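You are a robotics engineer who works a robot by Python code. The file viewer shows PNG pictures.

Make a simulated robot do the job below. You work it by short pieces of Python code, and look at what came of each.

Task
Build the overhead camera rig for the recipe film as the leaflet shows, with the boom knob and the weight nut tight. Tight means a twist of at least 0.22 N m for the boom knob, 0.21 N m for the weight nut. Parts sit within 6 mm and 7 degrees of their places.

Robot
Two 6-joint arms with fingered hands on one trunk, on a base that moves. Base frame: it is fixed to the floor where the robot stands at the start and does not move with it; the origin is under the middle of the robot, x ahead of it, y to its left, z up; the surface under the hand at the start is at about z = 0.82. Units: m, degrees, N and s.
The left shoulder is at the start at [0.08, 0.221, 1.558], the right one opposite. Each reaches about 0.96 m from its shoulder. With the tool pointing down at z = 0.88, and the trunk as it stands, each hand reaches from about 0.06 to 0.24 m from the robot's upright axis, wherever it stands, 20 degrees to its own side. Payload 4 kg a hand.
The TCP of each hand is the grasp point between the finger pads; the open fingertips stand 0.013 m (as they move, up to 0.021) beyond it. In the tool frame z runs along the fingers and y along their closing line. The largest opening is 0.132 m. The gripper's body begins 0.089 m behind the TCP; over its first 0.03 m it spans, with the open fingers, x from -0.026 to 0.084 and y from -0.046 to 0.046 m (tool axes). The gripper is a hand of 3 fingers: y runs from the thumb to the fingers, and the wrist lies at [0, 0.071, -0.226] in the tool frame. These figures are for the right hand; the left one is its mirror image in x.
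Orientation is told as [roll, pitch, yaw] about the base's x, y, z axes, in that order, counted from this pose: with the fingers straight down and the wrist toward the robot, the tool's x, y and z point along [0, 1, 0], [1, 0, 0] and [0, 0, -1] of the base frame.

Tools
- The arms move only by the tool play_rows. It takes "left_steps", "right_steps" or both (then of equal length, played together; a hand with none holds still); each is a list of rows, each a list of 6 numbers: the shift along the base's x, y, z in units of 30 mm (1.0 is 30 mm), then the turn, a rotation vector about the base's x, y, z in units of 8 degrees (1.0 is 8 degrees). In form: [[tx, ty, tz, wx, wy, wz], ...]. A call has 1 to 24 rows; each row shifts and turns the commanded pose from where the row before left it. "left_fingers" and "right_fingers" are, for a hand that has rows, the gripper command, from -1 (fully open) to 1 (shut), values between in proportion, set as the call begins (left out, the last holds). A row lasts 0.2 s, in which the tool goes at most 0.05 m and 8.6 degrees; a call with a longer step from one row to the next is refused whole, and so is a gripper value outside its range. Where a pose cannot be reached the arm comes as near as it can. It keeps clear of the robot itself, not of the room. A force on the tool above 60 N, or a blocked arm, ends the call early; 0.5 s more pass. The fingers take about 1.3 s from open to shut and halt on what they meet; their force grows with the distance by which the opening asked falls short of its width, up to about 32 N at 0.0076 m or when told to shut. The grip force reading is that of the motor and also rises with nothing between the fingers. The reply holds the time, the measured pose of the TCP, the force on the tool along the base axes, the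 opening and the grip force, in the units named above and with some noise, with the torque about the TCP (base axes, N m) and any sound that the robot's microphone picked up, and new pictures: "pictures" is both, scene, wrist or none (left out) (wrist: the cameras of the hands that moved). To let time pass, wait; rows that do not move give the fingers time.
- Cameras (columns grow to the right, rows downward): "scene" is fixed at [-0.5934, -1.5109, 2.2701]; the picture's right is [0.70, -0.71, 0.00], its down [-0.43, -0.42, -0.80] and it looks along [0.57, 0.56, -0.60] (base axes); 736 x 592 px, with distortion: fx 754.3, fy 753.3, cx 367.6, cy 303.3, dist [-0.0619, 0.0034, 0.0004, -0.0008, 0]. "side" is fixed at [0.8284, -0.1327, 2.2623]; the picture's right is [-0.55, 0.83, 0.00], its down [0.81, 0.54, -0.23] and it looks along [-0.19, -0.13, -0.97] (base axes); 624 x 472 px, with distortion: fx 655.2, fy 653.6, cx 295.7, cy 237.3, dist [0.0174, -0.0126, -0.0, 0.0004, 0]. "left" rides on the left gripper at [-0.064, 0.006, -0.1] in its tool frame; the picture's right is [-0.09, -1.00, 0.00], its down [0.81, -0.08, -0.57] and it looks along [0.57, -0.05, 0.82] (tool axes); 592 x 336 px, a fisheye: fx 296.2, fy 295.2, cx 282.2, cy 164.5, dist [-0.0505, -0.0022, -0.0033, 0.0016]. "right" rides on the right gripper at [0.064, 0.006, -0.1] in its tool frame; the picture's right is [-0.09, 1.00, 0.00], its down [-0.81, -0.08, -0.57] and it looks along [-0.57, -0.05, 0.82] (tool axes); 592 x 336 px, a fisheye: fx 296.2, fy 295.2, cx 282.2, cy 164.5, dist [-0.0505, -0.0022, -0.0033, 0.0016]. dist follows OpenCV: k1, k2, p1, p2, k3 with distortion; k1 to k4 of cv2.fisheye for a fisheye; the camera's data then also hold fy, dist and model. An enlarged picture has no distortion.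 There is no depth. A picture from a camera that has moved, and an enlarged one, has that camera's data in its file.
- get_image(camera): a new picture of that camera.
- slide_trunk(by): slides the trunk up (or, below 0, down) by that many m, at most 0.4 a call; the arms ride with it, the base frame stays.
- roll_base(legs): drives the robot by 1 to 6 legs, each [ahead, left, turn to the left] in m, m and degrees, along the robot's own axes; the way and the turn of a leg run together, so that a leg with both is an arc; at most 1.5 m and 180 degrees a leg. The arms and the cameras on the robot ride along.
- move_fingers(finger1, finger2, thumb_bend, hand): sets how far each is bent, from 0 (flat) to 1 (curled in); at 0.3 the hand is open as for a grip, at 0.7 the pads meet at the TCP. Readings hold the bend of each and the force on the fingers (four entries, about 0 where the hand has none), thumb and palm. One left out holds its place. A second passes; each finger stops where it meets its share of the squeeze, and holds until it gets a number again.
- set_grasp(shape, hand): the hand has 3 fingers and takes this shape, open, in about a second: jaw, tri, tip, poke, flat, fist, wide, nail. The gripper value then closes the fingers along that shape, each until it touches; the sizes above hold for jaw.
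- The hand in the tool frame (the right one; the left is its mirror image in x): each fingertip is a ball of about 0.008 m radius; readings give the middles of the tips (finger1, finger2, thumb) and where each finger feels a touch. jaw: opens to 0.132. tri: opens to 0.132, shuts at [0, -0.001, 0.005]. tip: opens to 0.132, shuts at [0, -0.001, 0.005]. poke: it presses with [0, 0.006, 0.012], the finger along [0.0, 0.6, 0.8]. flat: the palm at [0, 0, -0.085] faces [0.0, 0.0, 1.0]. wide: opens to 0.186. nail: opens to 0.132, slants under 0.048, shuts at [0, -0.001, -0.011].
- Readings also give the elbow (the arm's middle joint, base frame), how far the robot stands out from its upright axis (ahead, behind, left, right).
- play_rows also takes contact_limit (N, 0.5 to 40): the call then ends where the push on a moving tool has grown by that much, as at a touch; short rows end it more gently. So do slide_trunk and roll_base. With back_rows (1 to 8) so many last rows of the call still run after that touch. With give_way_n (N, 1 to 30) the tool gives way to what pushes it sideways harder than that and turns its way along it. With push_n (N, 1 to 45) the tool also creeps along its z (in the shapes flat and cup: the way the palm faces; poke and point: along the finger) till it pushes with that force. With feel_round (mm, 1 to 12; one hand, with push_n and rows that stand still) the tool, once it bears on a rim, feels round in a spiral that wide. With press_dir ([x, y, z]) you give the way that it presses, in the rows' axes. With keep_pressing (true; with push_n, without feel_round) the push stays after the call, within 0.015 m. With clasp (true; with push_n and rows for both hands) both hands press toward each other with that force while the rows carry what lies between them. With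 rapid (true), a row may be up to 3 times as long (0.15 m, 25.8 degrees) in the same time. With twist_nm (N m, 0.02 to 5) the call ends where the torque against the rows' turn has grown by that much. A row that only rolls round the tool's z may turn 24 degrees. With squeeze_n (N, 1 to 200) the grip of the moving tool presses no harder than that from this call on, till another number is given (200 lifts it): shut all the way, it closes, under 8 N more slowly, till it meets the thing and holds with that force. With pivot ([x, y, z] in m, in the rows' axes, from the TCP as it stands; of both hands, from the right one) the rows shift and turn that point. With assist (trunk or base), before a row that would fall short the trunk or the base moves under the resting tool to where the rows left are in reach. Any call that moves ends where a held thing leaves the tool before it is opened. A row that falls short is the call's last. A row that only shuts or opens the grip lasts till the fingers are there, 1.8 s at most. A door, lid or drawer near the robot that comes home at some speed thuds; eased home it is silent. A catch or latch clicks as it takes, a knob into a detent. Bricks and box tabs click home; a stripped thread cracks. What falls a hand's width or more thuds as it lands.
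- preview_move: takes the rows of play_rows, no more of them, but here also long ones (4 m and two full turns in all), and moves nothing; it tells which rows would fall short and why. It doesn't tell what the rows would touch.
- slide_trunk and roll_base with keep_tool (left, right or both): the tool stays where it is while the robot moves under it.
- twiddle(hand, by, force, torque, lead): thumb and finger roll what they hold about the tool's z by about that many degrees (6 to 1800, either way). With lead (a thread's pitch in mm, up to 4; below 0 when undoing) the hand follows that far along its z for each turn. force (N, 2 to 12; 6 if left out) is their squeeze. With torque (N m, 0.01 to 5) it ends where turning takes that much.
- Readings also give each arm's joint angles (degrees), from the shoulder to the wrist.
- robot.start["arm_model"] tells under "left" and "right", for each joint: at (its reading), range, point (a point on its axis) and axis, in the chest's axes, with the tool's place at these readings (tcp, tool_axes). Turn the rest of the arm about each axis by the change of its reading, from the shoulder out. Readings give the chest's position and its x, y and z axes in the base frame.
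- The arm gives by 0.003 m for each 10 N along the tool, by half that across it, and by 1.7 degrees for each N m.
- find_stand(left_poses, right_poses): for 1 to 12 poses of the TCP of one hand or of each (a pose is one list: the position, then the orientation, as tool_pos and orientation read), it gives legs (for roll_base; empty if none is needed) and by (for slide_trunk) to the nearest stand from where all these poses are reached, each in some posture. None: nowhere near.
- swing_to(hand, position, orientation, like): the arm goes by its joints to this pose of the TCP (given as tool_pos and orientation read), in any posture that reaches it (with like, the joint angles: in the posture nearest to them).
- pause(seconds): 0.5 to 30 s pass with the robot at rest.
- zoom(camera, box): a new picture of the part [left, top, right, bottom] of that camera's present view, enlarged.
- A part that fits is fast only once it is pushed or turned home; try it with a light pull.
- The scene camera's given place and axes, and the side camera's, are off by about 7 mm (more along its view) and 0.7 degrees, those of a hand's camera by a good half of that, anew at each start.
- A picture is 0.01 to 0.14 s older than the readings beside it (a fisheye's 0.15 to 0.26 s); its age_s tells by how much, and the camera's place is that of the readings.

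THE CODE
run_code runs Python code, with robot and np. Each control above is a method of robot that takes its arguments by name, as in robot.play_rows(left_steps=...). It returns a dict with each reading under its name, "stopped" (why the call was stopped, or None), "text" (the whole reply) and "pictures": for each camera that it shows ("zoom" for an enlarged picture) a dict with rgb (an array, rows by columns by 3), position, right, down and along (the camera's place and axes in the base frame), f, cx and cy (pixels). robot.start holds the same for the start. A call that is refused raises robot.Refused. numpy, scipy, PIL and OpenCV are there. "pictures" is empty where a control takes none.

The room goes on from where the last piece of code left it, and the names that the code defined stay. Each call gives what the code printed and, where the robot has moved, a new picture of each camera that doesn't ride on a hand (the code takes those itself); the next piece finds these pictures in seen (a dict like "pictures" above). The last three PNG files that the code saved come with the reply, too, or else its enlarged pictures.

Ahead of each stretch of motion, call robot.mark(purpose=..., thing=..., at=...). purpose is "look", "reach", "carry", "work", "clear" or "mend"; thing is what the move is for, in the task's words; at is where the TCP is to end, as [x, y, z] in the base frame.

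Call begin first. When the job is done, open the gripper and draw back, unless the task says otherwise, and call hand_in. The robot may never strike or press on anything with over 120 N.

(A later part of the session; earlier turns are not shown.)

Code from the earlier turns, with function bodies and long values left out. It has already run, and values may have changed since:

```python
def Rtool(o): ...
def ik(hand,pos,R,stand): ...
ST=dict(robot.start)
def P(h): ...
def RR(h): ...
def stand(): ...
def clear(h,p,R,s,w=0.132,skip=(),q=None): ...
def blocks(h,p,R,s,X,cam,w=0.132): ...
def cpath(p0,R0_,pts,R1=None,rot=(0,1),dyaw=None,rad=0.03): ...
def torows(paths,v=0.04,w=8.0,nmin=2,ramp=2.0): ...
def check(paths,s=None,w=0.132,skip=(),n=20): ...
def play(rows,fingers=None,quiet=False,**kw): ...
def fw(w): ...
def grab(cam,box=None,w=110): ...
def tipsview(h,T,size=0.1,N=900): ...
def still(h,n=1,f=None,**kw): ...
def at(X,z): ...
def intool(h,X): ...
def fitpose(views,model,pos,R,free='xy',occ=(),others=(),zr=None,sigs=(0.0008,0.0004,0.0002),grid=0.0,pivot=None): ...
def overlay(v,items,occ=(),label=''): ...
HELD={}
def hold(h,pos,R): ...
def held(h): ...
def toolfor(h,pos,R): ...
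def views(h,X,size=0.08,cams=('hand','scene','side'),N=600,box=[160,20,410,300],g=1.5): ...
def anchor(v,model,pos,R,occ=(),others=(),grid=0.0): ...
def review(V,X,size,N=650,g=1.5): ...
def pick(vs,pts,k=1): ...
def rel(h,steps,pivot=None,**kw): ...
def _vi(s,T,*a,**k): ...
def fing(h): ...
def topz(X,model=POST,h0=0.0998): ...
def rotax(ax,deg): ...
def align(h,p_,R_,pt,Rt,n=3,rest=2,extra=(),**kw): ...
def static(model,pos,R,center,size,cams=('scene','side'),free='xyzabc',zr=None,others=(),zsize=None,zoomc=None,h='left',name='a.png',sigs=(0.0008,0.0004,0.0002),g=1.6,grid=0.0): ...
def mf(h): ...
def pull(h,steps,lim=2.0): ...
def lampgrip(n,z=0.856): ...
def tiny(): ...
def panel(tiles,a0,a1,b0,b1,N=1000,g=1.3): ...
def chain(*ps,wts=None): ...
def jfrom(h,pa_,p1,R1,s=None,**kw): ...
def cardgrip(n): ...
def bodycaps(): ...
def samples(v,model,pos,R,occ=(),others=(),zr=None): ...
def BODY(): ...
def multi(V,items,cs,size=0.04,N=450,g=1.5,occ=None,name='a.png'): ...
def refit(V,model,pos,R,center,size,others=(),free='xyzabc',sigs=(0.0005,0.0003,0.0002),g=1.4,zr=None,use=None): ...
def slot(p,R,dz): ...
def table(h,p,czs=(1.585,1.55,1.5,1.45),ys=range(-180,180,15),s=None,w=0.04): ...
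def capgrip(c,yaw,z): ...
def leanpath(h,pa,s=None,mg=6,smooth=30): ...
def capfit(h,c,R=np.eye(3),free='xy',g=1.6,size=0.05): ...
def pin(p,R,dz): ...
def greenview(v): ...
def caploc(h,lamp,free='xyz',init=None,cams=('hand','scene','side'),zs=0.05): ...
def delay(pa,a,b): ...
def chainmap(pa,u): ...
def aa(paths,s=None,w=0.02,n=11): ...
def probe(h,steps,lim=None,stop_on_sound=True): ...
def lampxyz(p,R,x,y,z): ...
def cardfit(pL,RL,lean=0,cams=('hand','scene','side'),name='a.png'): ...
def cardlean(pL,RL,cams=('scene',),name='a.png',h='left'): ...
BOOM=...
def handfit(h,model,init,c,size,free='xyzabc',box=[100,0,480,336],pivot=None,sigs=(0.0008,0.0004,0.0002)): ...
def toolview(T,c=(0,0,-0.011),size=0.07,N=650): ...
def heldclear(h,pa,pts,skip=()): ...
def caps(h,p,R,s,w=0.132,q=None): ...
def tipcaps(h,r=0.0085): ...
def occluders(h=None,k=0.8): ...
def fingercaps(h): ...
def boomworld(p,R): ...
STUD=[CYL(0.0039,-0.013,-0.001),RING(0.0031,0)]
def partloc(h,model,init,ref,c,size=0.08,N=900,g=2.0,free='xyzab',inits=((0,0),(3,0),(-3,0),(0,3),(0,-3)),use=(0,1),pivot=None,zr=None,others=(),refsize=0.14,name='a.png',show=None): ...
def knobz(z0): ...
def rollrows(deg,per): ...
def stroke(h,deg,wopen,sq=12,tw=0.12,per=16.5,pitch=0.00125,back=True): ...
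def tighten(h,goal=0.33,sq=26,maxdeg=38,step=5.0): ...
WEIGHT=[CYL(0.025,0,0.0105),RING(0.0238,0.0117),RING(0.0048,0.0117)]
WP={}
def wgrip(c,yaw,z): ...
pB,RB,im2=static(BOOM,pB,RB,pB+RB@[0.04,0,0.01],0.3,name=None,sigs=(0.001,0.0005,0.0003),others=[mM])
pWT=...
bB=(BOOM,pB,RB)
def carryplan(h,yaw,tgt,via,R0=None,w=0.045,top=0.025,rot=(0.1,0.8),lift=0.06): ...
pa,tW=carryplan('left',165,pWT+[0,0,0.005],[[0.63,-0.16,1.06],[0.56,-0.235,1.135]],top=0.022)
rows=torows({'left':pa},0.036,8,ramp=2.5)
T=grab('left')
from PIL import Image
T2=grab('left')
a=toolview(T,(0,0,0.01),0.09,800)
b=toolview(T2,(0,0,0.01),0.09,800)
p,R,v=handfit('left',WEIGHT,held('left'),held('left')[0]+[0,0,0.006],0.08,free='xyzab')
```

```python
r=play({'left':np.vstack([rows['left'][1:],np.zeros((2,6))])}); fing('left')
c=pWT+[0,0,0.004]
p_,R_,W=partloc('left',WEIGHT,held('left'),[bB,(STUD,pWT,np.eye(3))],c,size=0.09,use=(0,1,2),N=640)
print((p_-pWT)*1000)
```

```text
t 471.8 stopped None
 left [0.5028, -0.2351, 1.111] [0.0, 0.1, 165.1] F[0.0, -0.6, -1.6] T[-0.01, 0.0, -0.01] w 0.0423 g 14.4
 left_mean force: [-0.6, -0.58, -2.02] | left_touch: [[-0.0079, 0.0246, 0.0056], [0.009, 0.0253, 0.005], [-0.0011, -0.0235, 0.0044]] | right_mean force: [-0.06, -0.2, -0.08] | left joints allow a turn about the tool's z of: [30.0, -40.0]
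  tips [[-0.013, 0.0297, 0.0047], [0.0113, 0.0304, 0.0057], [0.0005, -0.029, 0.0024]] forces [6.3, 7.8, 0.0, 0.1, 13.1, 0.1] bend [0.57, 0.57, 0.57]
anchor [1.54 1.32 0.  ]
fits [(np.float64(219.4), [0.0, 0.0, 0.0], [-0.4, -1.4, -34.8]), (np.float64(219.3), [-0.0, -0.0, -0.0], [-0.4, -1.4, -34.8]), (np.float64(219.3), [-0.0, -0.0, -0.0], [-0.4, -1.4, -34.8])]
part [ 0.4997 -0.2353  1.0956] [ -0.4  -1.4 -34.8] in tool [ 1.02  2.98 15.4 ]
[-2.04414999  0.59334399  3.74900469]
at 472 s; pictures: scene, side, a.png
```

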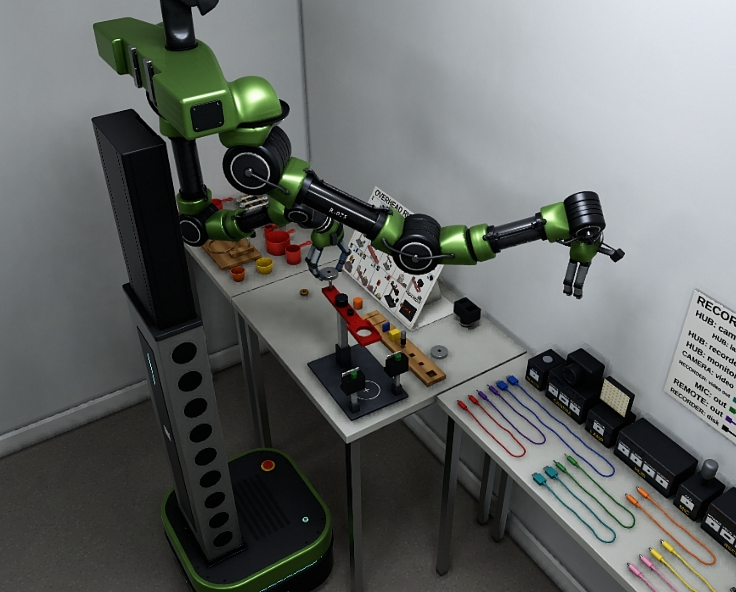

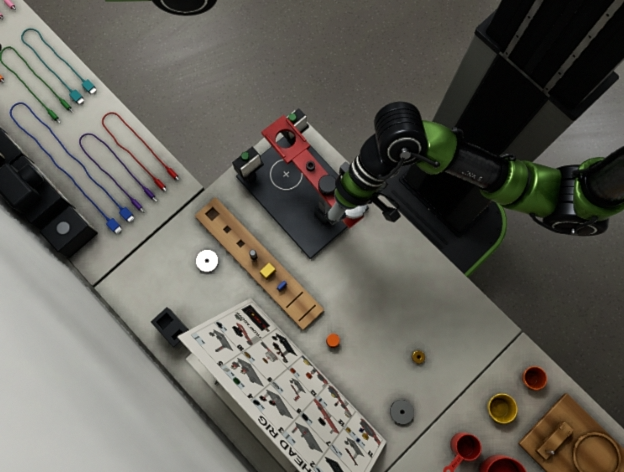

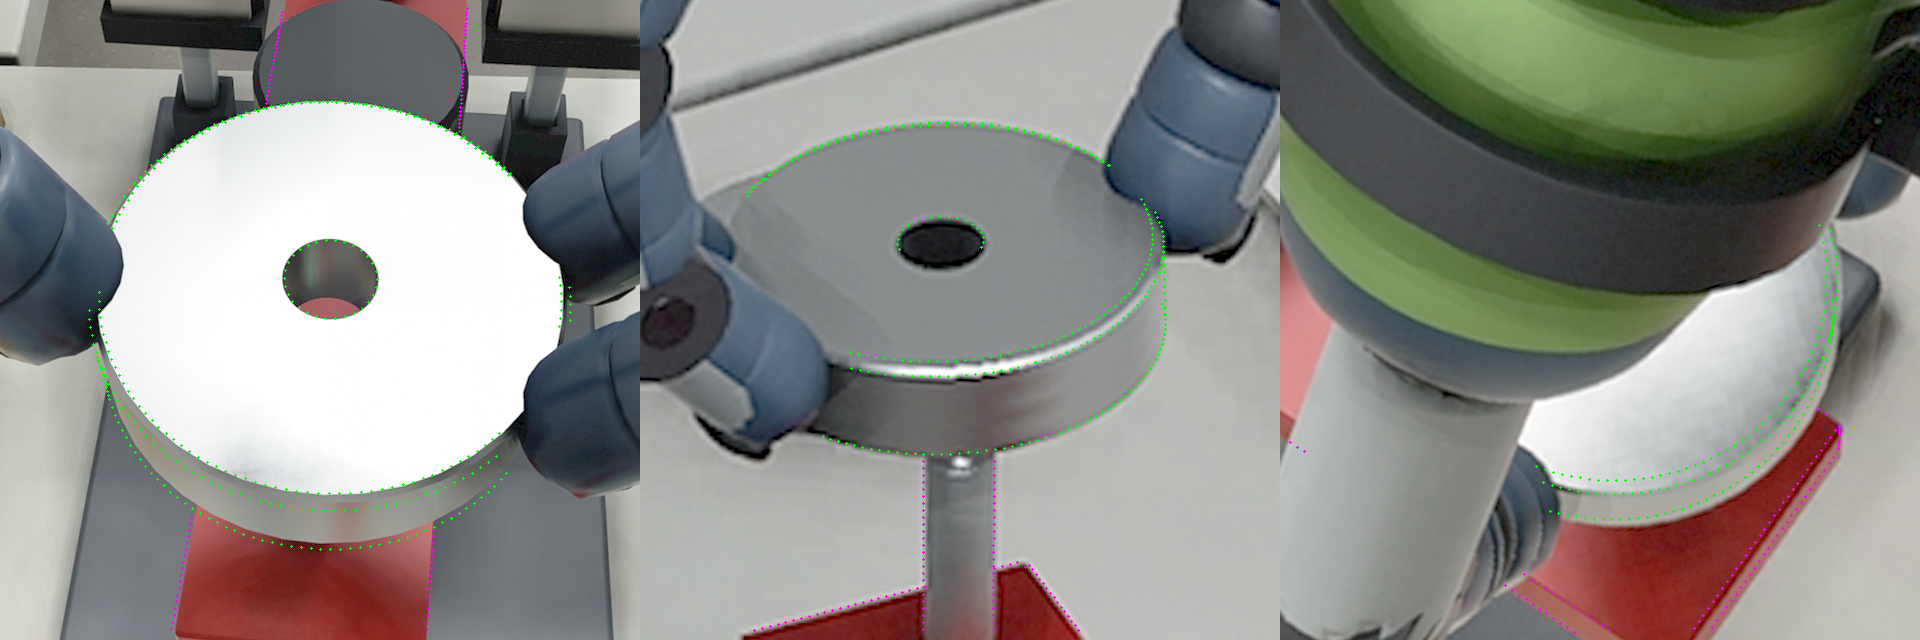

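```python
robot.mark(purpose='carry',thing='weight',at=[0.5035,-0.2363,1.059])
r=rel('left',[((1.85,-1.3,-1.5),None,2),((0,0,0),None,2)])
def wloc(h,c,init=None,name='a.png',model=WEIGHT,size=0.075):
    W=views(h,c,0.1,('scene','side'),1000); oc=occluders()
    p0,R0=init or held(h)
    out=[]
    for v in W:
        anchor(v,BOOM,pB,RB,oc,[(model,p0,R0)]) if False else None
    p,R=fitpose(W,model,p0,R0,'xyz',oc,sigs=(0.0006,0.0003,0.0002))
    print('part',np.round(p,4),'rel stud',np.round((p-pWT)*1000,2),'in tool',intool(h,p))
    multi(W,[(model,p,R),bB,(STUD,pWT,np.eye(3))],[c],size=size,N=900,g=1.8,name=name); return p,R
p2,R2=wloc('left',pWT+[0,0,0.0],init=(pWT+[0,0,0.0023],np.eye(3)))
```

```text
t 472.6 stopped None
 left [0.5052, -0.2376, 1.1103] [0.1, 0.1, 165.0] F[-0.6, 0.4, -1.5] T[0.0, 0.0, -0.01] w 0.0423 g 14.0
 left_mean force: [-0.02, 0.22, -1.93] | left_touch: [[-0.0079, 0.0244, 0.0046], [0.0088, 0.0247, 0.0049], [-0.0015, -0.022, 0.0042]] | right_mean force: [0.2, 0.11, -0.15] | left joints allow a turn about the tool's z of: [30.0, -40.0]
part [ 0.5023 -0.2369  1.0947] rel stud [ 0.52 -1.    2.84] in tool [ 0.08  3.05 15.61]
at 473 s; pictures: scene, side, a.png
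```

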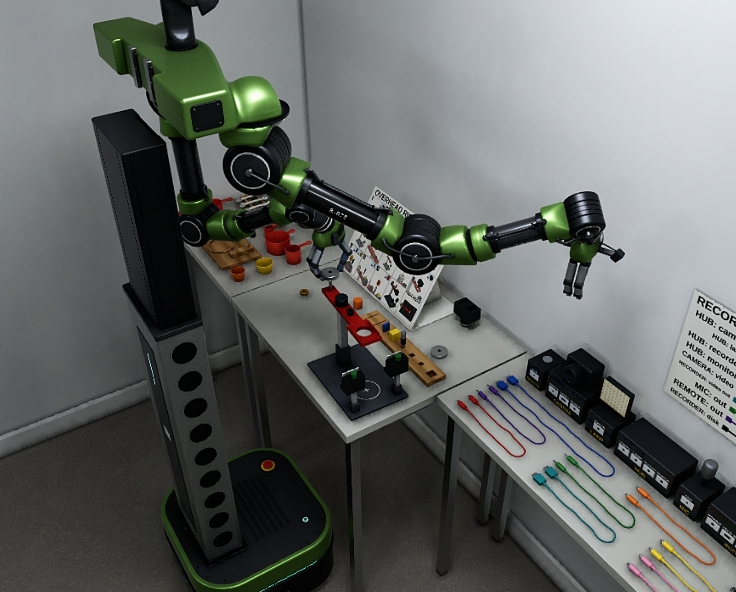

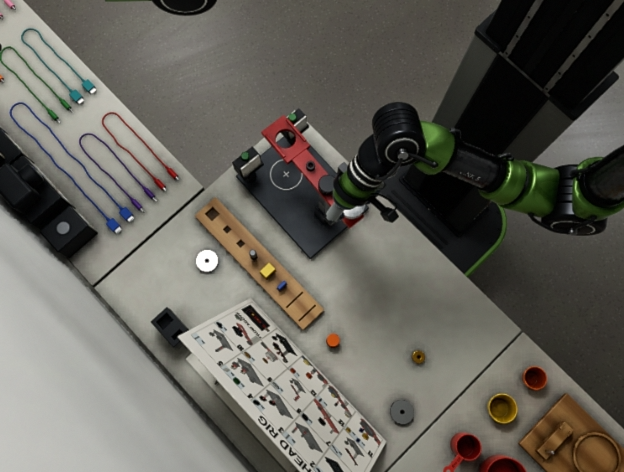

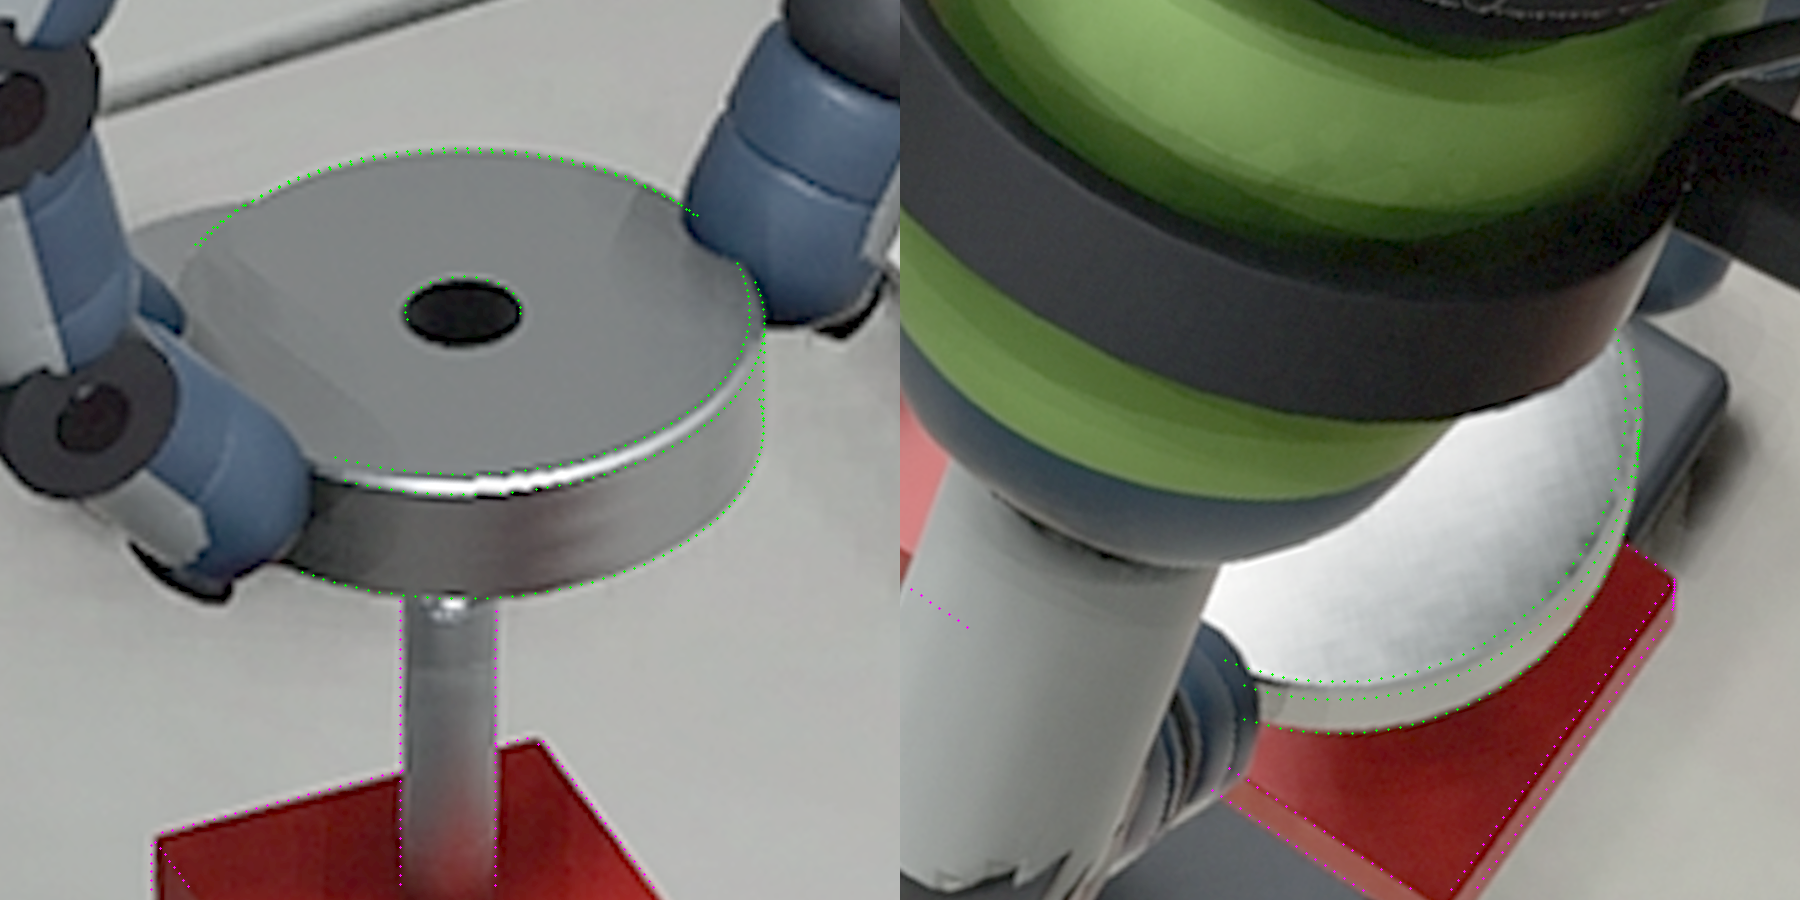

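```python
r=rel('left',[((-0.5,0.9,-0.8),None,1),((0,0,-6),None,3),((0,0,-42),None,9),((0,0,-4),None,3)],contact_limit=3.5)
print(mf('left'))
```

```text
t 476.7 stopped stopped in row 16 (left hand): the force on the tool changed by as much as was asked; the commanded pose now lies on the row's line, as far along as the tool got
 left [0.5044, -0.2351, 1.0604] [0.1, 0.0, 165.0] F[0.6, 0.5, 1.1] T[0.0, 0.01, -0.03] w 0.0422 g 13.8
 left_touch: [[-0.0075, 0.0252, 0.0048], [0.0083, 0.0244, 0.005], [-0.0005, -0.0227, 0.0039]] | left joints allow a turn about the tool's z of: [30.0, -50.0] | stopped in row 16 (left hand): the force on the tool changed by as much as was asked; the commanded pose now lies on the row's line, as far along as the tool got
[-0.02  0.22 -1.93]
at 477 s; pictures: scene, side
```

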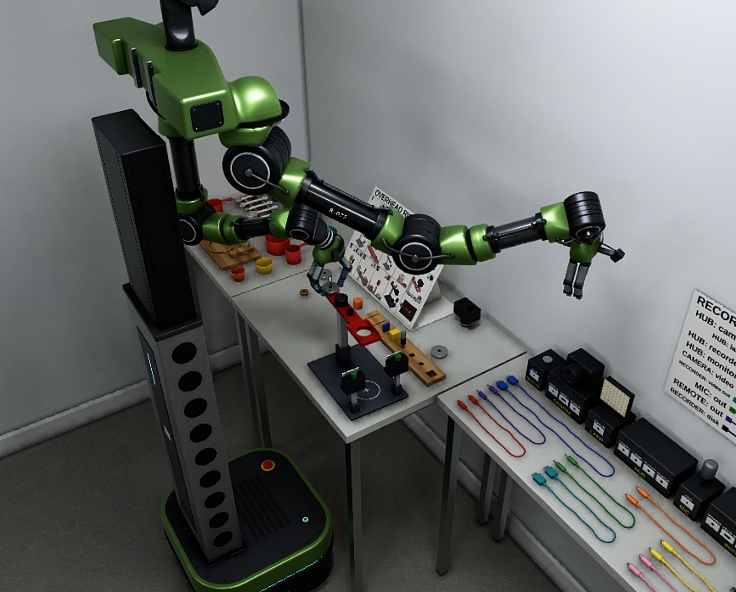

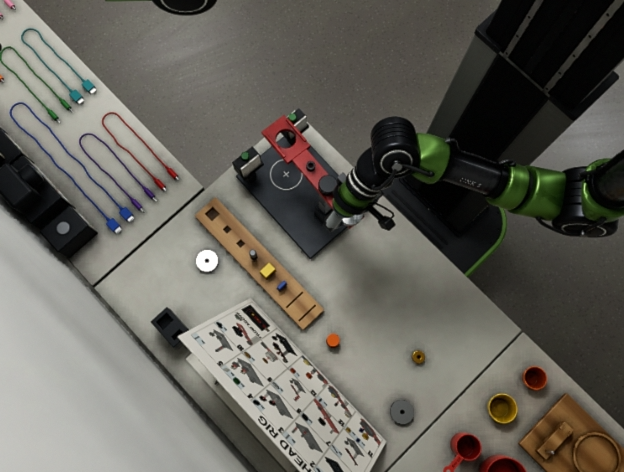

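```python
pw0=pWT+[0,0,-0.0486]
p2,R2=wloc('left',pw0+[0,0,0.01],init=(pw0,np.eye(3)),size=0.1)
print(WP)
w1=np.array(WP['w1'][:2]) if isinstance(WP,dict) else WP[0]
g1=wgrip(at(w1,0.818),-150,0.8328); print(g1)
pa=cpath(P('left'),RR('left'),[P('left')+[0,0,0.075],g1+[-0.06,-0.06,0.2],g1+[0,0,0.04]],Rtool([0,0,-150]),rot=(0.15,0.85),rad=[0.03,0.1])
print([clear('left',*pa[i],stand(),0.075) for i in range(0,201,10)]); check({'left':pa},w=0.075)
print(clear('left',g1,Rtool([0,0,-150]),stand(),0.075),ik('left',g1,Rtool([0,0,-150]),stand()))
```

```text
part [ 0.5026 -0.2346  1.0432] rel stud [  0.88   1.28 -48.6 ] in tool [-1.000e-02  1.850e+00  1.715e+01]
{'w1': array([0.7474402 , 0.07576524, 0.818     ]), 'w2': array([ 0.71657421, -0.03969868,  0.818     ]), 'w3': array([ 0.71458115, -0.45780464,  0.818     ])}
[0.74813302 0.07616524 0.8328    ]
[(0.018, 'tip', 'boom'), (0.03, 'tip', 'boom'), (0.035, 'tip', 'boom'), (0.036, 'tip', 'boom'), (0.036, 'tip', 'boom'), (0.049, 'tip', 'boom'), (0.069, 'tip', 'boom'), (0.084, 'tip', 'boom'), (0.101, 'tip', 'boom'), (0.12, 'tip', 'boom'), (0.141, 'tip', 'boom'), (0.163, 'tip', 'boom'), (0.181, 'finger', 'boom'), (0.167, 'tip', 'leaf'), (0.151, 'tip', 'leaf'), (0.135, 'tip', 'leaf'), (0.117, 'tip', 'leaf'), (0.099, 'tip', 'leaf'), (0.081, 'tip', 'leaf'), (0.063, 'tip', 'leaf'), (0.045, 'tip', 'leaf')]
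left clear (0.018, 'tip', 'boom', 0) margin 19.2 Dmax 0.616 zmin 0.873 maxjump 7.0 end [   6.    2.   75.  -31.  -47. -129.]
arm-arm 0.206
(0.027, 'tip', 'leaf') (array([   6.10538615,    4.81336616,   64.29212057,  -35.43613651,
        -40.93777007, -122.39967468]), np.float64(36.653654200241135), np.float64(0.6476618284885185))
at 477 s; pictures: a.png
```

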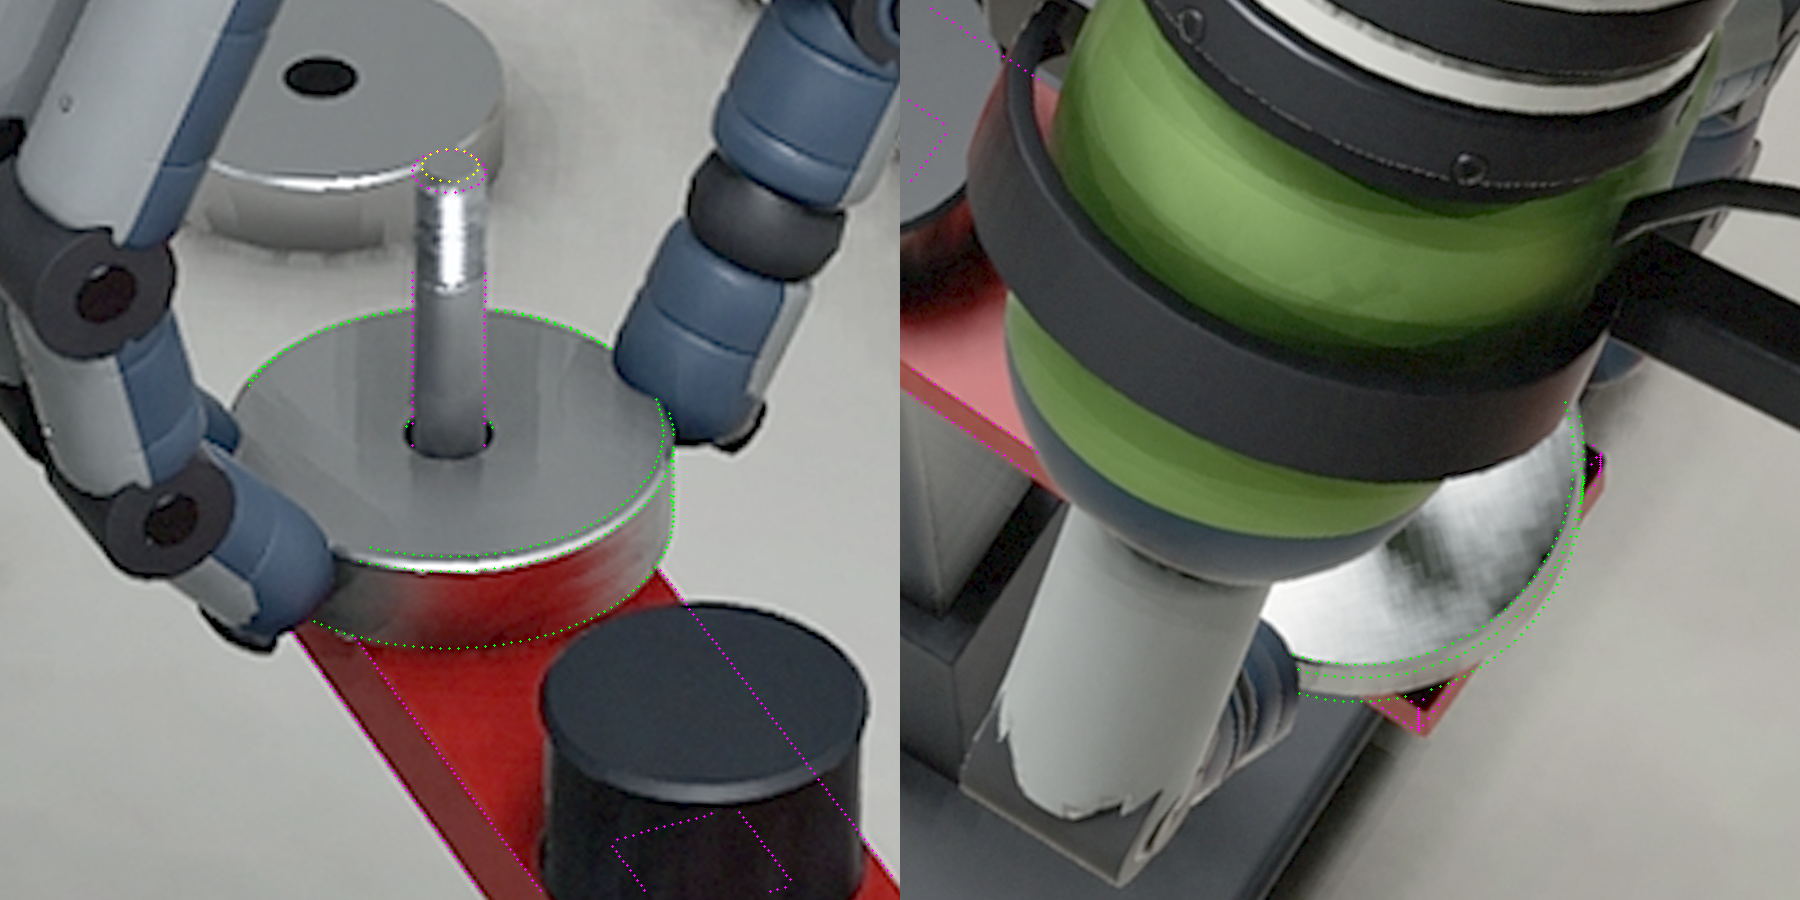

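```python
robot.mark(purpose='clear',thing='weight',at=(P('left')+[0,0,0.06]).tolist())
r=still('left',2,f=fw(0.07),quiet=True); print(ST['left_grip_width'],ST['left_grip_force'])
robot.mark(purpose='reach',thing='weight',at=g1.tolist())
pa=cpath(P('left'),RR('left'),[P('left')+[0,0,0.075],g1+[-0.06,-0.06,0.2],g1+[0,0,0.03]],Rtool([0,0,-150]),rot=(0.15,0.85),rad=[0.03,0.1])
rows=torows({'left':pa},0.04,8)
r=play({'left':np.vstack([rows['left'],np.zeros((2,6))])})
V=views('left',w1.tolist()+[0.824],0.09,('hand',),1000,box=[100,0,480,336])
p,R=fitpose(V,WEIGHT,at(w1,0.818),np.eye(3),'xy',tipcaps('left',0.011),sigs=(0.001,0.0005,0.0002),grid=0.003); print(p,(p-at(w1,0.818))*1000,intool('left',p)); fing('left')
Image.fromarray(overlay(V[0],[(WEIGHT,p,R)],tipcaps('left'))).save('a.png')
```

```text
0.0694 0.0
t 482.4 stopped None
 left [0.749, 0.0756, 0.8633] [0.1, 0.0, -150.0] F[-0.2, -0.4, 0.3] T[-0.03, -0.01, 0.0] w 0.0694 g 0.0
 left_mean force: [0.24, -0.05, -0.24] | right_mean force: [0.08, -0.09, -0.09] | left joints allow a turn about the tool's z of: [20.0, -320.0]
[0.74830082 0.0736751  0.818     ] [ 0.86061621 -2.09013892  0.        ] [ 1.24  1.57 45.3 ]
  tips [[-0.0117, 0.0428, 0.0045], [0.012, 0.043, 0.0051], [0.0005, -0.0433, 0.0042]] forces [0.1, 0.0, 0.1, 0.0, 0.0, 0.1] bend [0.49, 0.49, 0.49]
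at 482 s; pictures: scene, side, a.png
```

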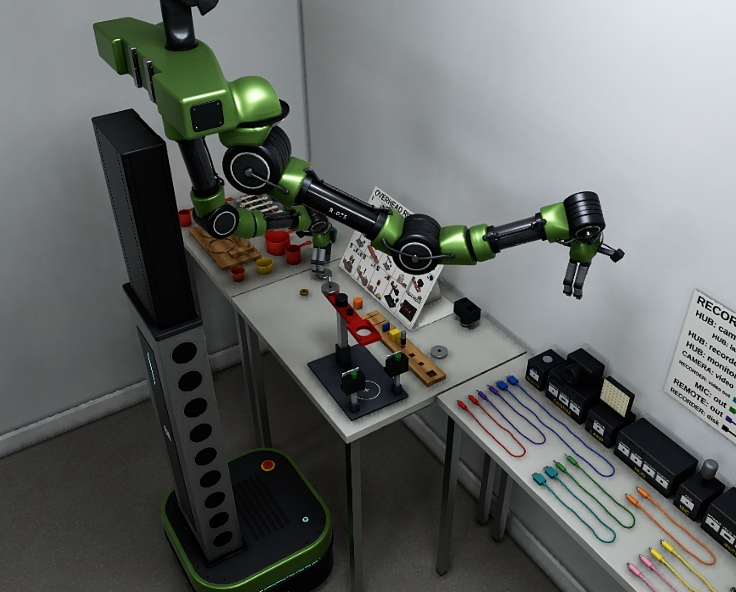

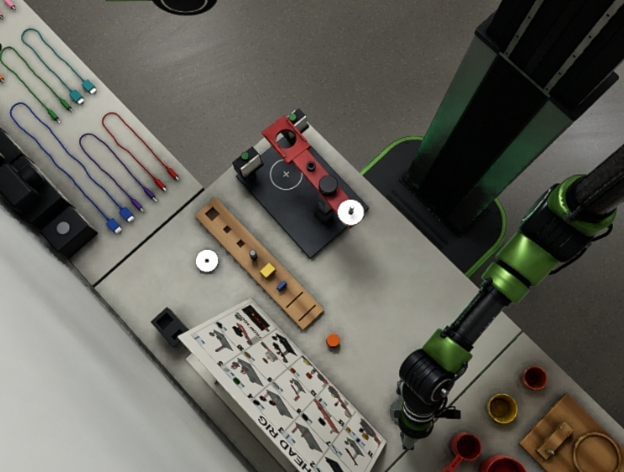

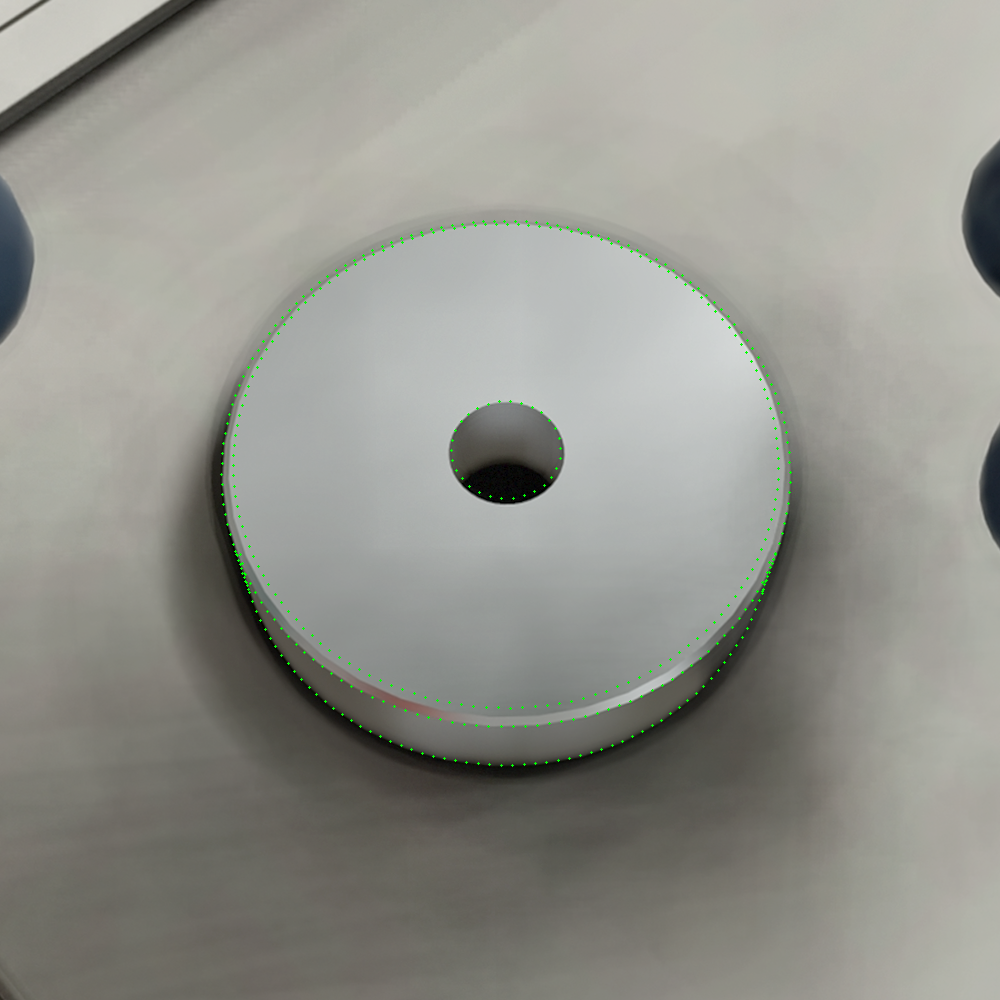

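```python
d=RR('left')@np.array([0.7,0,0])
r=rel('left',[((d[0],d[1],-25),None,3)],quiet=True,fingers={'left':fw(0.06)})
r=rel('left',[((0,0,-5.6),None,3)],contact_limit=2.5)
r=still('left',1,f=1,squeeze_n=14); fing('left')
V=views('left',w1.tolist()+[0.824],0.09,('hand',),1000,box=[100,0,480,336])
p,R=fitpose(V,WEIGHT,p,np.eye(3),'xyz',tipcaps('left',0.011),sigs=(0.001,0.0005,0.0002)); print(p,intool('left',p))
Image.fromarray(overlay(V[0],[(WEIGHT,p,R)],tipcaps('left'))).save('a.png')
```

```text
t 484.6 stopped None
 left [0.7482, 0.0746, 0.8349] [0.1, 0.0, -150.0] F[-0.4, -0.1, 0.5] T[-0.01, 0.05, -0.02] w 0.0598 g 0.1
 left_touch: [-, [0.0112, 0.0383, 0.0151], -] | left joints allow a turn about the tool's z of: [20.0, -110.0]
t 486.1 stopped None
 left [0.748, 0.0742, 0.8346] [0.1, -0.2, -149.8] F[0.1, -0.6, 0.5] T[-0.04, 0.07, -0.02] w 0.0434 g 14.3
 left_mean force: [-0.37, 0.1, 1.7] | left_touch: [[-0.0096, 0.0228, 0.0059], [0.0097, 0.0251, 0.0075], [0.001, -0.0225, 0.0032]] | right_mean force: [0.14, -0.05, -0.12] | left joints allow a turn about the tool's z of: [20.0, -110.0]
  tips [[-0.0121, 0.0289, 0.0046], [0.0122, 0.0299, 0.0054], [0.0003, -0.0294, 0.0036]] forces [6.7, 8.0, 0.0, 0.0, 12.9, 0.1] bend [0.58, 0.57, 0.57]
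[0.74779126 0.07483853 0.81896637] [-0.68 -0.2  15.63]
at 486 s; pictures: scene, side, a.png
```

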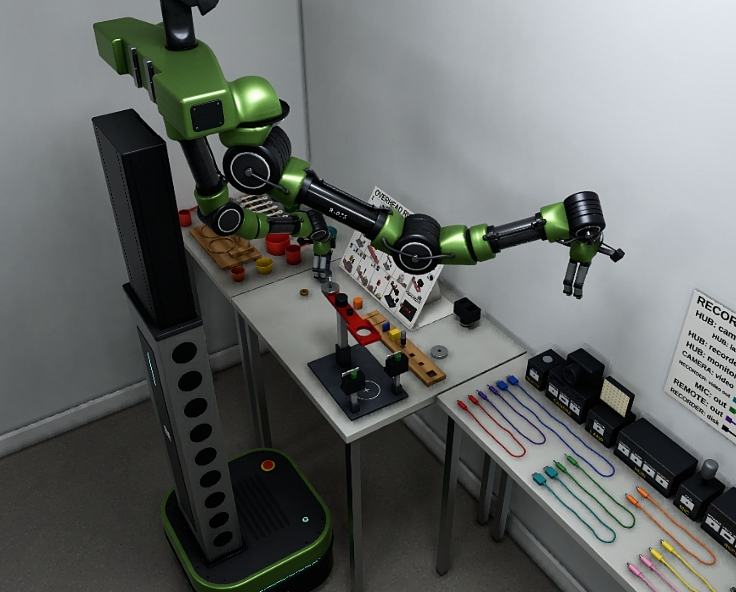

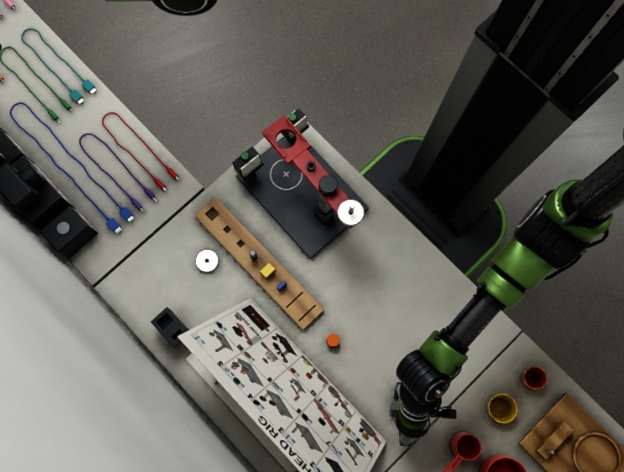

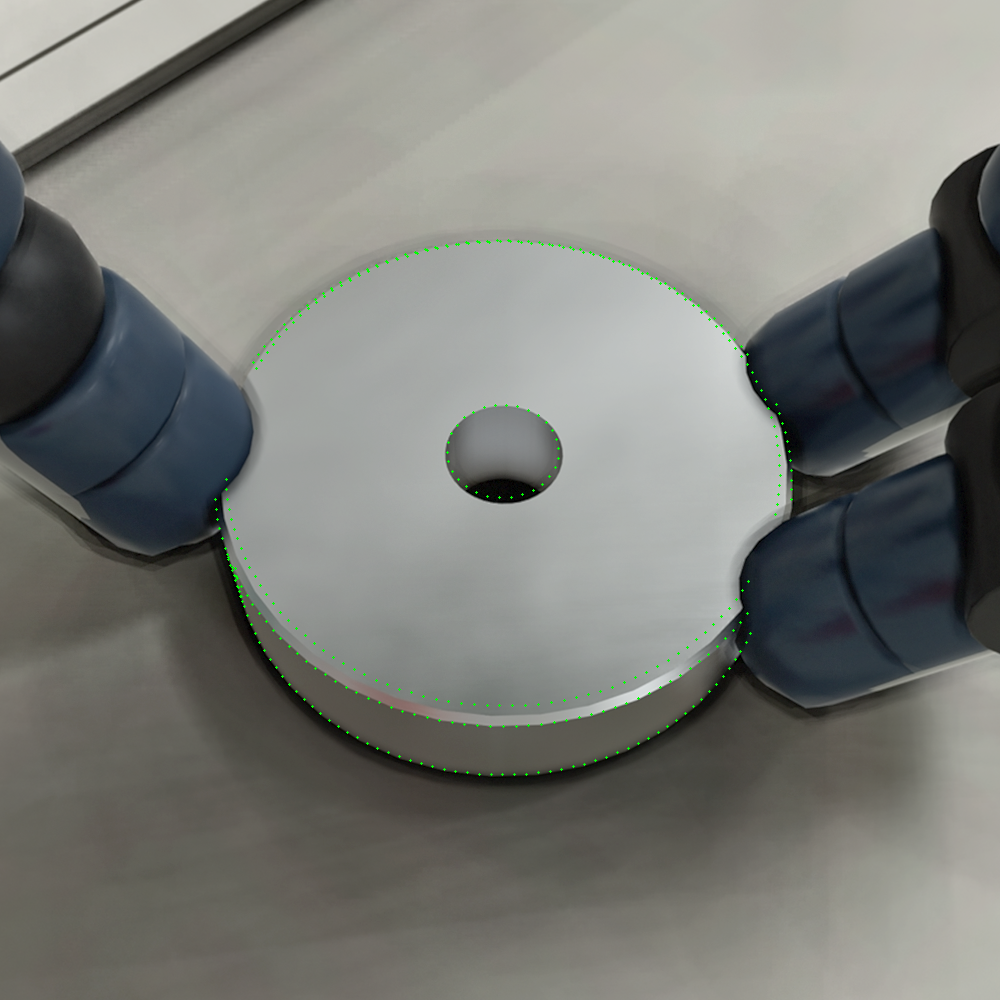

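```python
HELD['left']=(np.array([-0.0003,0.0018,0.0157]),RR('left').T@np.eye(3))
paL,tW=carryplan('left',165,pWT+[0,0,0.004],[np.array([0.56,-0.17,1.135])],top=0.022)
print(tW, min(heldclear('left',paL[:185],np.array([[0.025*np.cos(a),0.025*np.sin(a),z] for a in np.linspace(0,6.28,24) for z in(0,0.012)]))))
w3=WP['w3']; table('right',at(w3,0.833),czs=(1.585,1.55,1.5)); table('right',pWT+[0,0,0.02],czs=(1.585,1.55,1.5)); table('right',pWT+[0,0,-0.01],czs=(1.585,1.55,1.5))
print('        ',''.join(' %4d'%y for y in range(-180,180,15)))
for y in(-180,-170,-160,-150):
    g3=wgrip(w3,y,0.8333); Rg=Rtool([0,0,y])
    print(y,ik('right',g3,Rg,stand())[1:],clear('right',g3,Rg,stand(),0.075),[blocks('right',g3+[0,0,dz],Rg,stand(),pWT,c,0.07) for c in('scene','side') for dz in(0,0.03)])
```

```text
[(0.037, 'tip', 'leaf'), (0.049, 'tip', 'leaf'), (0.064, 'tip', 'leaf'), (0.081, 'tip', 'leaf'), (0.093, 'tip', 'nut'), (0.105, 'tip', 'nut'), (0.12, 'tip', 'nut'), (0.138, 'tip', 'nut'), (0.157, 'tip', 'foam'), (0.167, 'tip', 'foam'), (0.152, 'fin', 'boom'), (0.138, 'fin', 'boom'), (0.123, 'tip', 'boom'), (0.107, 'tip', 'boom'), (0.094, 'tip', 'boom'), (0.083, 'tip', 'boom'), (0.064, 'tip', 'boom'), (0.048, 'tip', 'boom'), (0.035, 'tip', 'boom'), (0.034, 'tip', 'boom'), (0.022, 'tip', 'boom')]
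left clear (0.022, 'tip', 'boom', 200) margin 17.4 Dmax 0.645 zmin 0.835 maxjump 7.0 end [ -55.   -5.  124.  -31.  -92. -136.]
arm-arm 0.204
[ 0.5034476  -0.23666266  1.1115448 ] ((0.028, 'boom'), 184, 1.118)
  cz 1.585    18   15   11    .    .    .    .    .    .    .    .    .    .    .    .    .    .    .    .    .   10   14   17   -1
  cz 1.55    16   28   24   19   13    .    .    .    .    .    .    .    .    .    .    .    .    .   11   17   23   27   25   -2
  cz 1.5    12   34   42   37   30   23   16   10    .    .    .    .    .    .    .    8   14   21   28   34   40   41   20   -3
  cz 1.585    11    0    1   11   13   15    8    0   -9  -17  -25  -33  -38  -42  -42  -38  -32  -25  -17   -8    0    9   15   13
  cz 1.55     7    0    0    7    9   11    4   -4  -13  -21  -30  -37  -44  -48  -47  -43  -37  -29  -21  -12   -4    4   11    9
  cz 1.5     2   -1    0    2    3    4   -3  -11  -19  -27  -35  -43  -50  -56  -56  -50  -42  -34  -26  -18  -10   -2    5    3
  cz 1.585    15    0    2   16   17   19   13    3   -5  -14  -22  -29  -34  -37  -37  -34  -28  -21  -13   -4    4   13   19   17
  cz 1.55    11    0    1   11   12   14    8    0   -9  -18  -26  -33  -39  -43  -42  -39  -33  -26  -17   -9    0    8   14   12
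  cz 1.5     5    0    0    5    6    9    1   -7  -15  -24  -32  -40  -46  -51  -51  -46  -39  -31  -23  -15   -6    1    9    6
          -180 -165 -150 -135 -120 -105  -90  -75  -60  -45  -30  -15    0   15   30   45   60   75   90  105  120  135  150  165
-180 (np.float64(18.15650369070376), np.float64(0.6846561295075932)) (0.038, 'fore', 'boom') [(-0.053, 'fore'), (-0.038, 'fore'), (0.13, 'fore'), (0.132, 'fore')]
-170 (np.float64(16.82037967502481), np.float64(0.6873283775389512)) (0.042, 'fore', 'boom') [(-0.057, 'fore'), (-0.041, 'fore'), (0.136, 'fore'), (0.137, 'fore')]
-160 (np.float64(14.767785025418368), np.float64(0.691433566838164)) (0.046, 'fore', 'boom') [(-0.054, 'fore'), (-0.046, 'fore'), (0.141, 'fore'), (0.142, 'fore')]
-150 (np.float64(12.073075600415372), np.float64(0.69682298568817)) (0.053, 'fore', 'boom') [(-0.041, 'fore'), (-0.054, 'fore'), (0.146, 'fore'), (0.147, 'fore')]
at 486 s; pictures: none, as the robot has not moved
```

```python
robot.mark(purpose='carry',thing='weight',at=[0.5035,-0.2363,1.071])
rows=torows({'left':paL},0.04,8)
r=play({'left':np.vstack([rows['left'],np.zeros((3,6))])}); fing('left')
p_,R_,W=partloc('left',WEIGHT,held('left'),[bB,(STUD,pWT,np.eye(3)),(WEIGHT,pw0,np.eye(3))],pWT+[0,0,0.004],size=0.09,use=(0,1,2),N=640,name='b.png',inits=((0,0),))
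print((p_-pWT)*1000)
p2,R2=wloc('left',pWT,init=(p_,np.eye(3)))
```

```text
t 490.0 stopped None
 left [0.5045, -0.2359, 1.1095] [0.0, -0.2, 165.2] F[0.9, 0.5, -1.7] T[-0.02, -0.01, -0.01] w 0.0431 g 14.2
 left_mean force: [-0.45, -0.64, -2.13] | left_touch: [[-0.0087, 0.0231, 0.0048], [0.0102, 0.0243, 0.0041], [0.0016, -0.0229, 0.003]] | right_mean force: [0.11, 0.28, 0.08] | left joints allow a turn about the tool's z of: [30.0, -40.0]
  tips [[-0.0117, 0.028, 0.0048], [0.0122, 0.0299, 0.0054], [0.0003, -0.0294, 0.0036]] forces [6.5, 6.8, 0.0, 0.0, 12.8, 0.1] bend [0.58, 0.57, 0.57]
anchor [ 0.71 -1.16  0.  ]
fits [(np.float64(217.5), [0.0, 0.0, 0.0], [1.1, -1.3, -45.0])]
part [ 0.5018 -0.237   1.0946] [  1.1  -1.3 -45. ] in tool [ 1.78  2.24 14.91]
[ 0.10039235 -1.12066049  2.74763589]
part [ 0.5023 -0.2361  1.094 ] rel stud [ 0.56 -0.22  2.13] in tool [ 0.8   2.02 15.52]
at 490 s; pictures: scene, side, b.png, a.png
```

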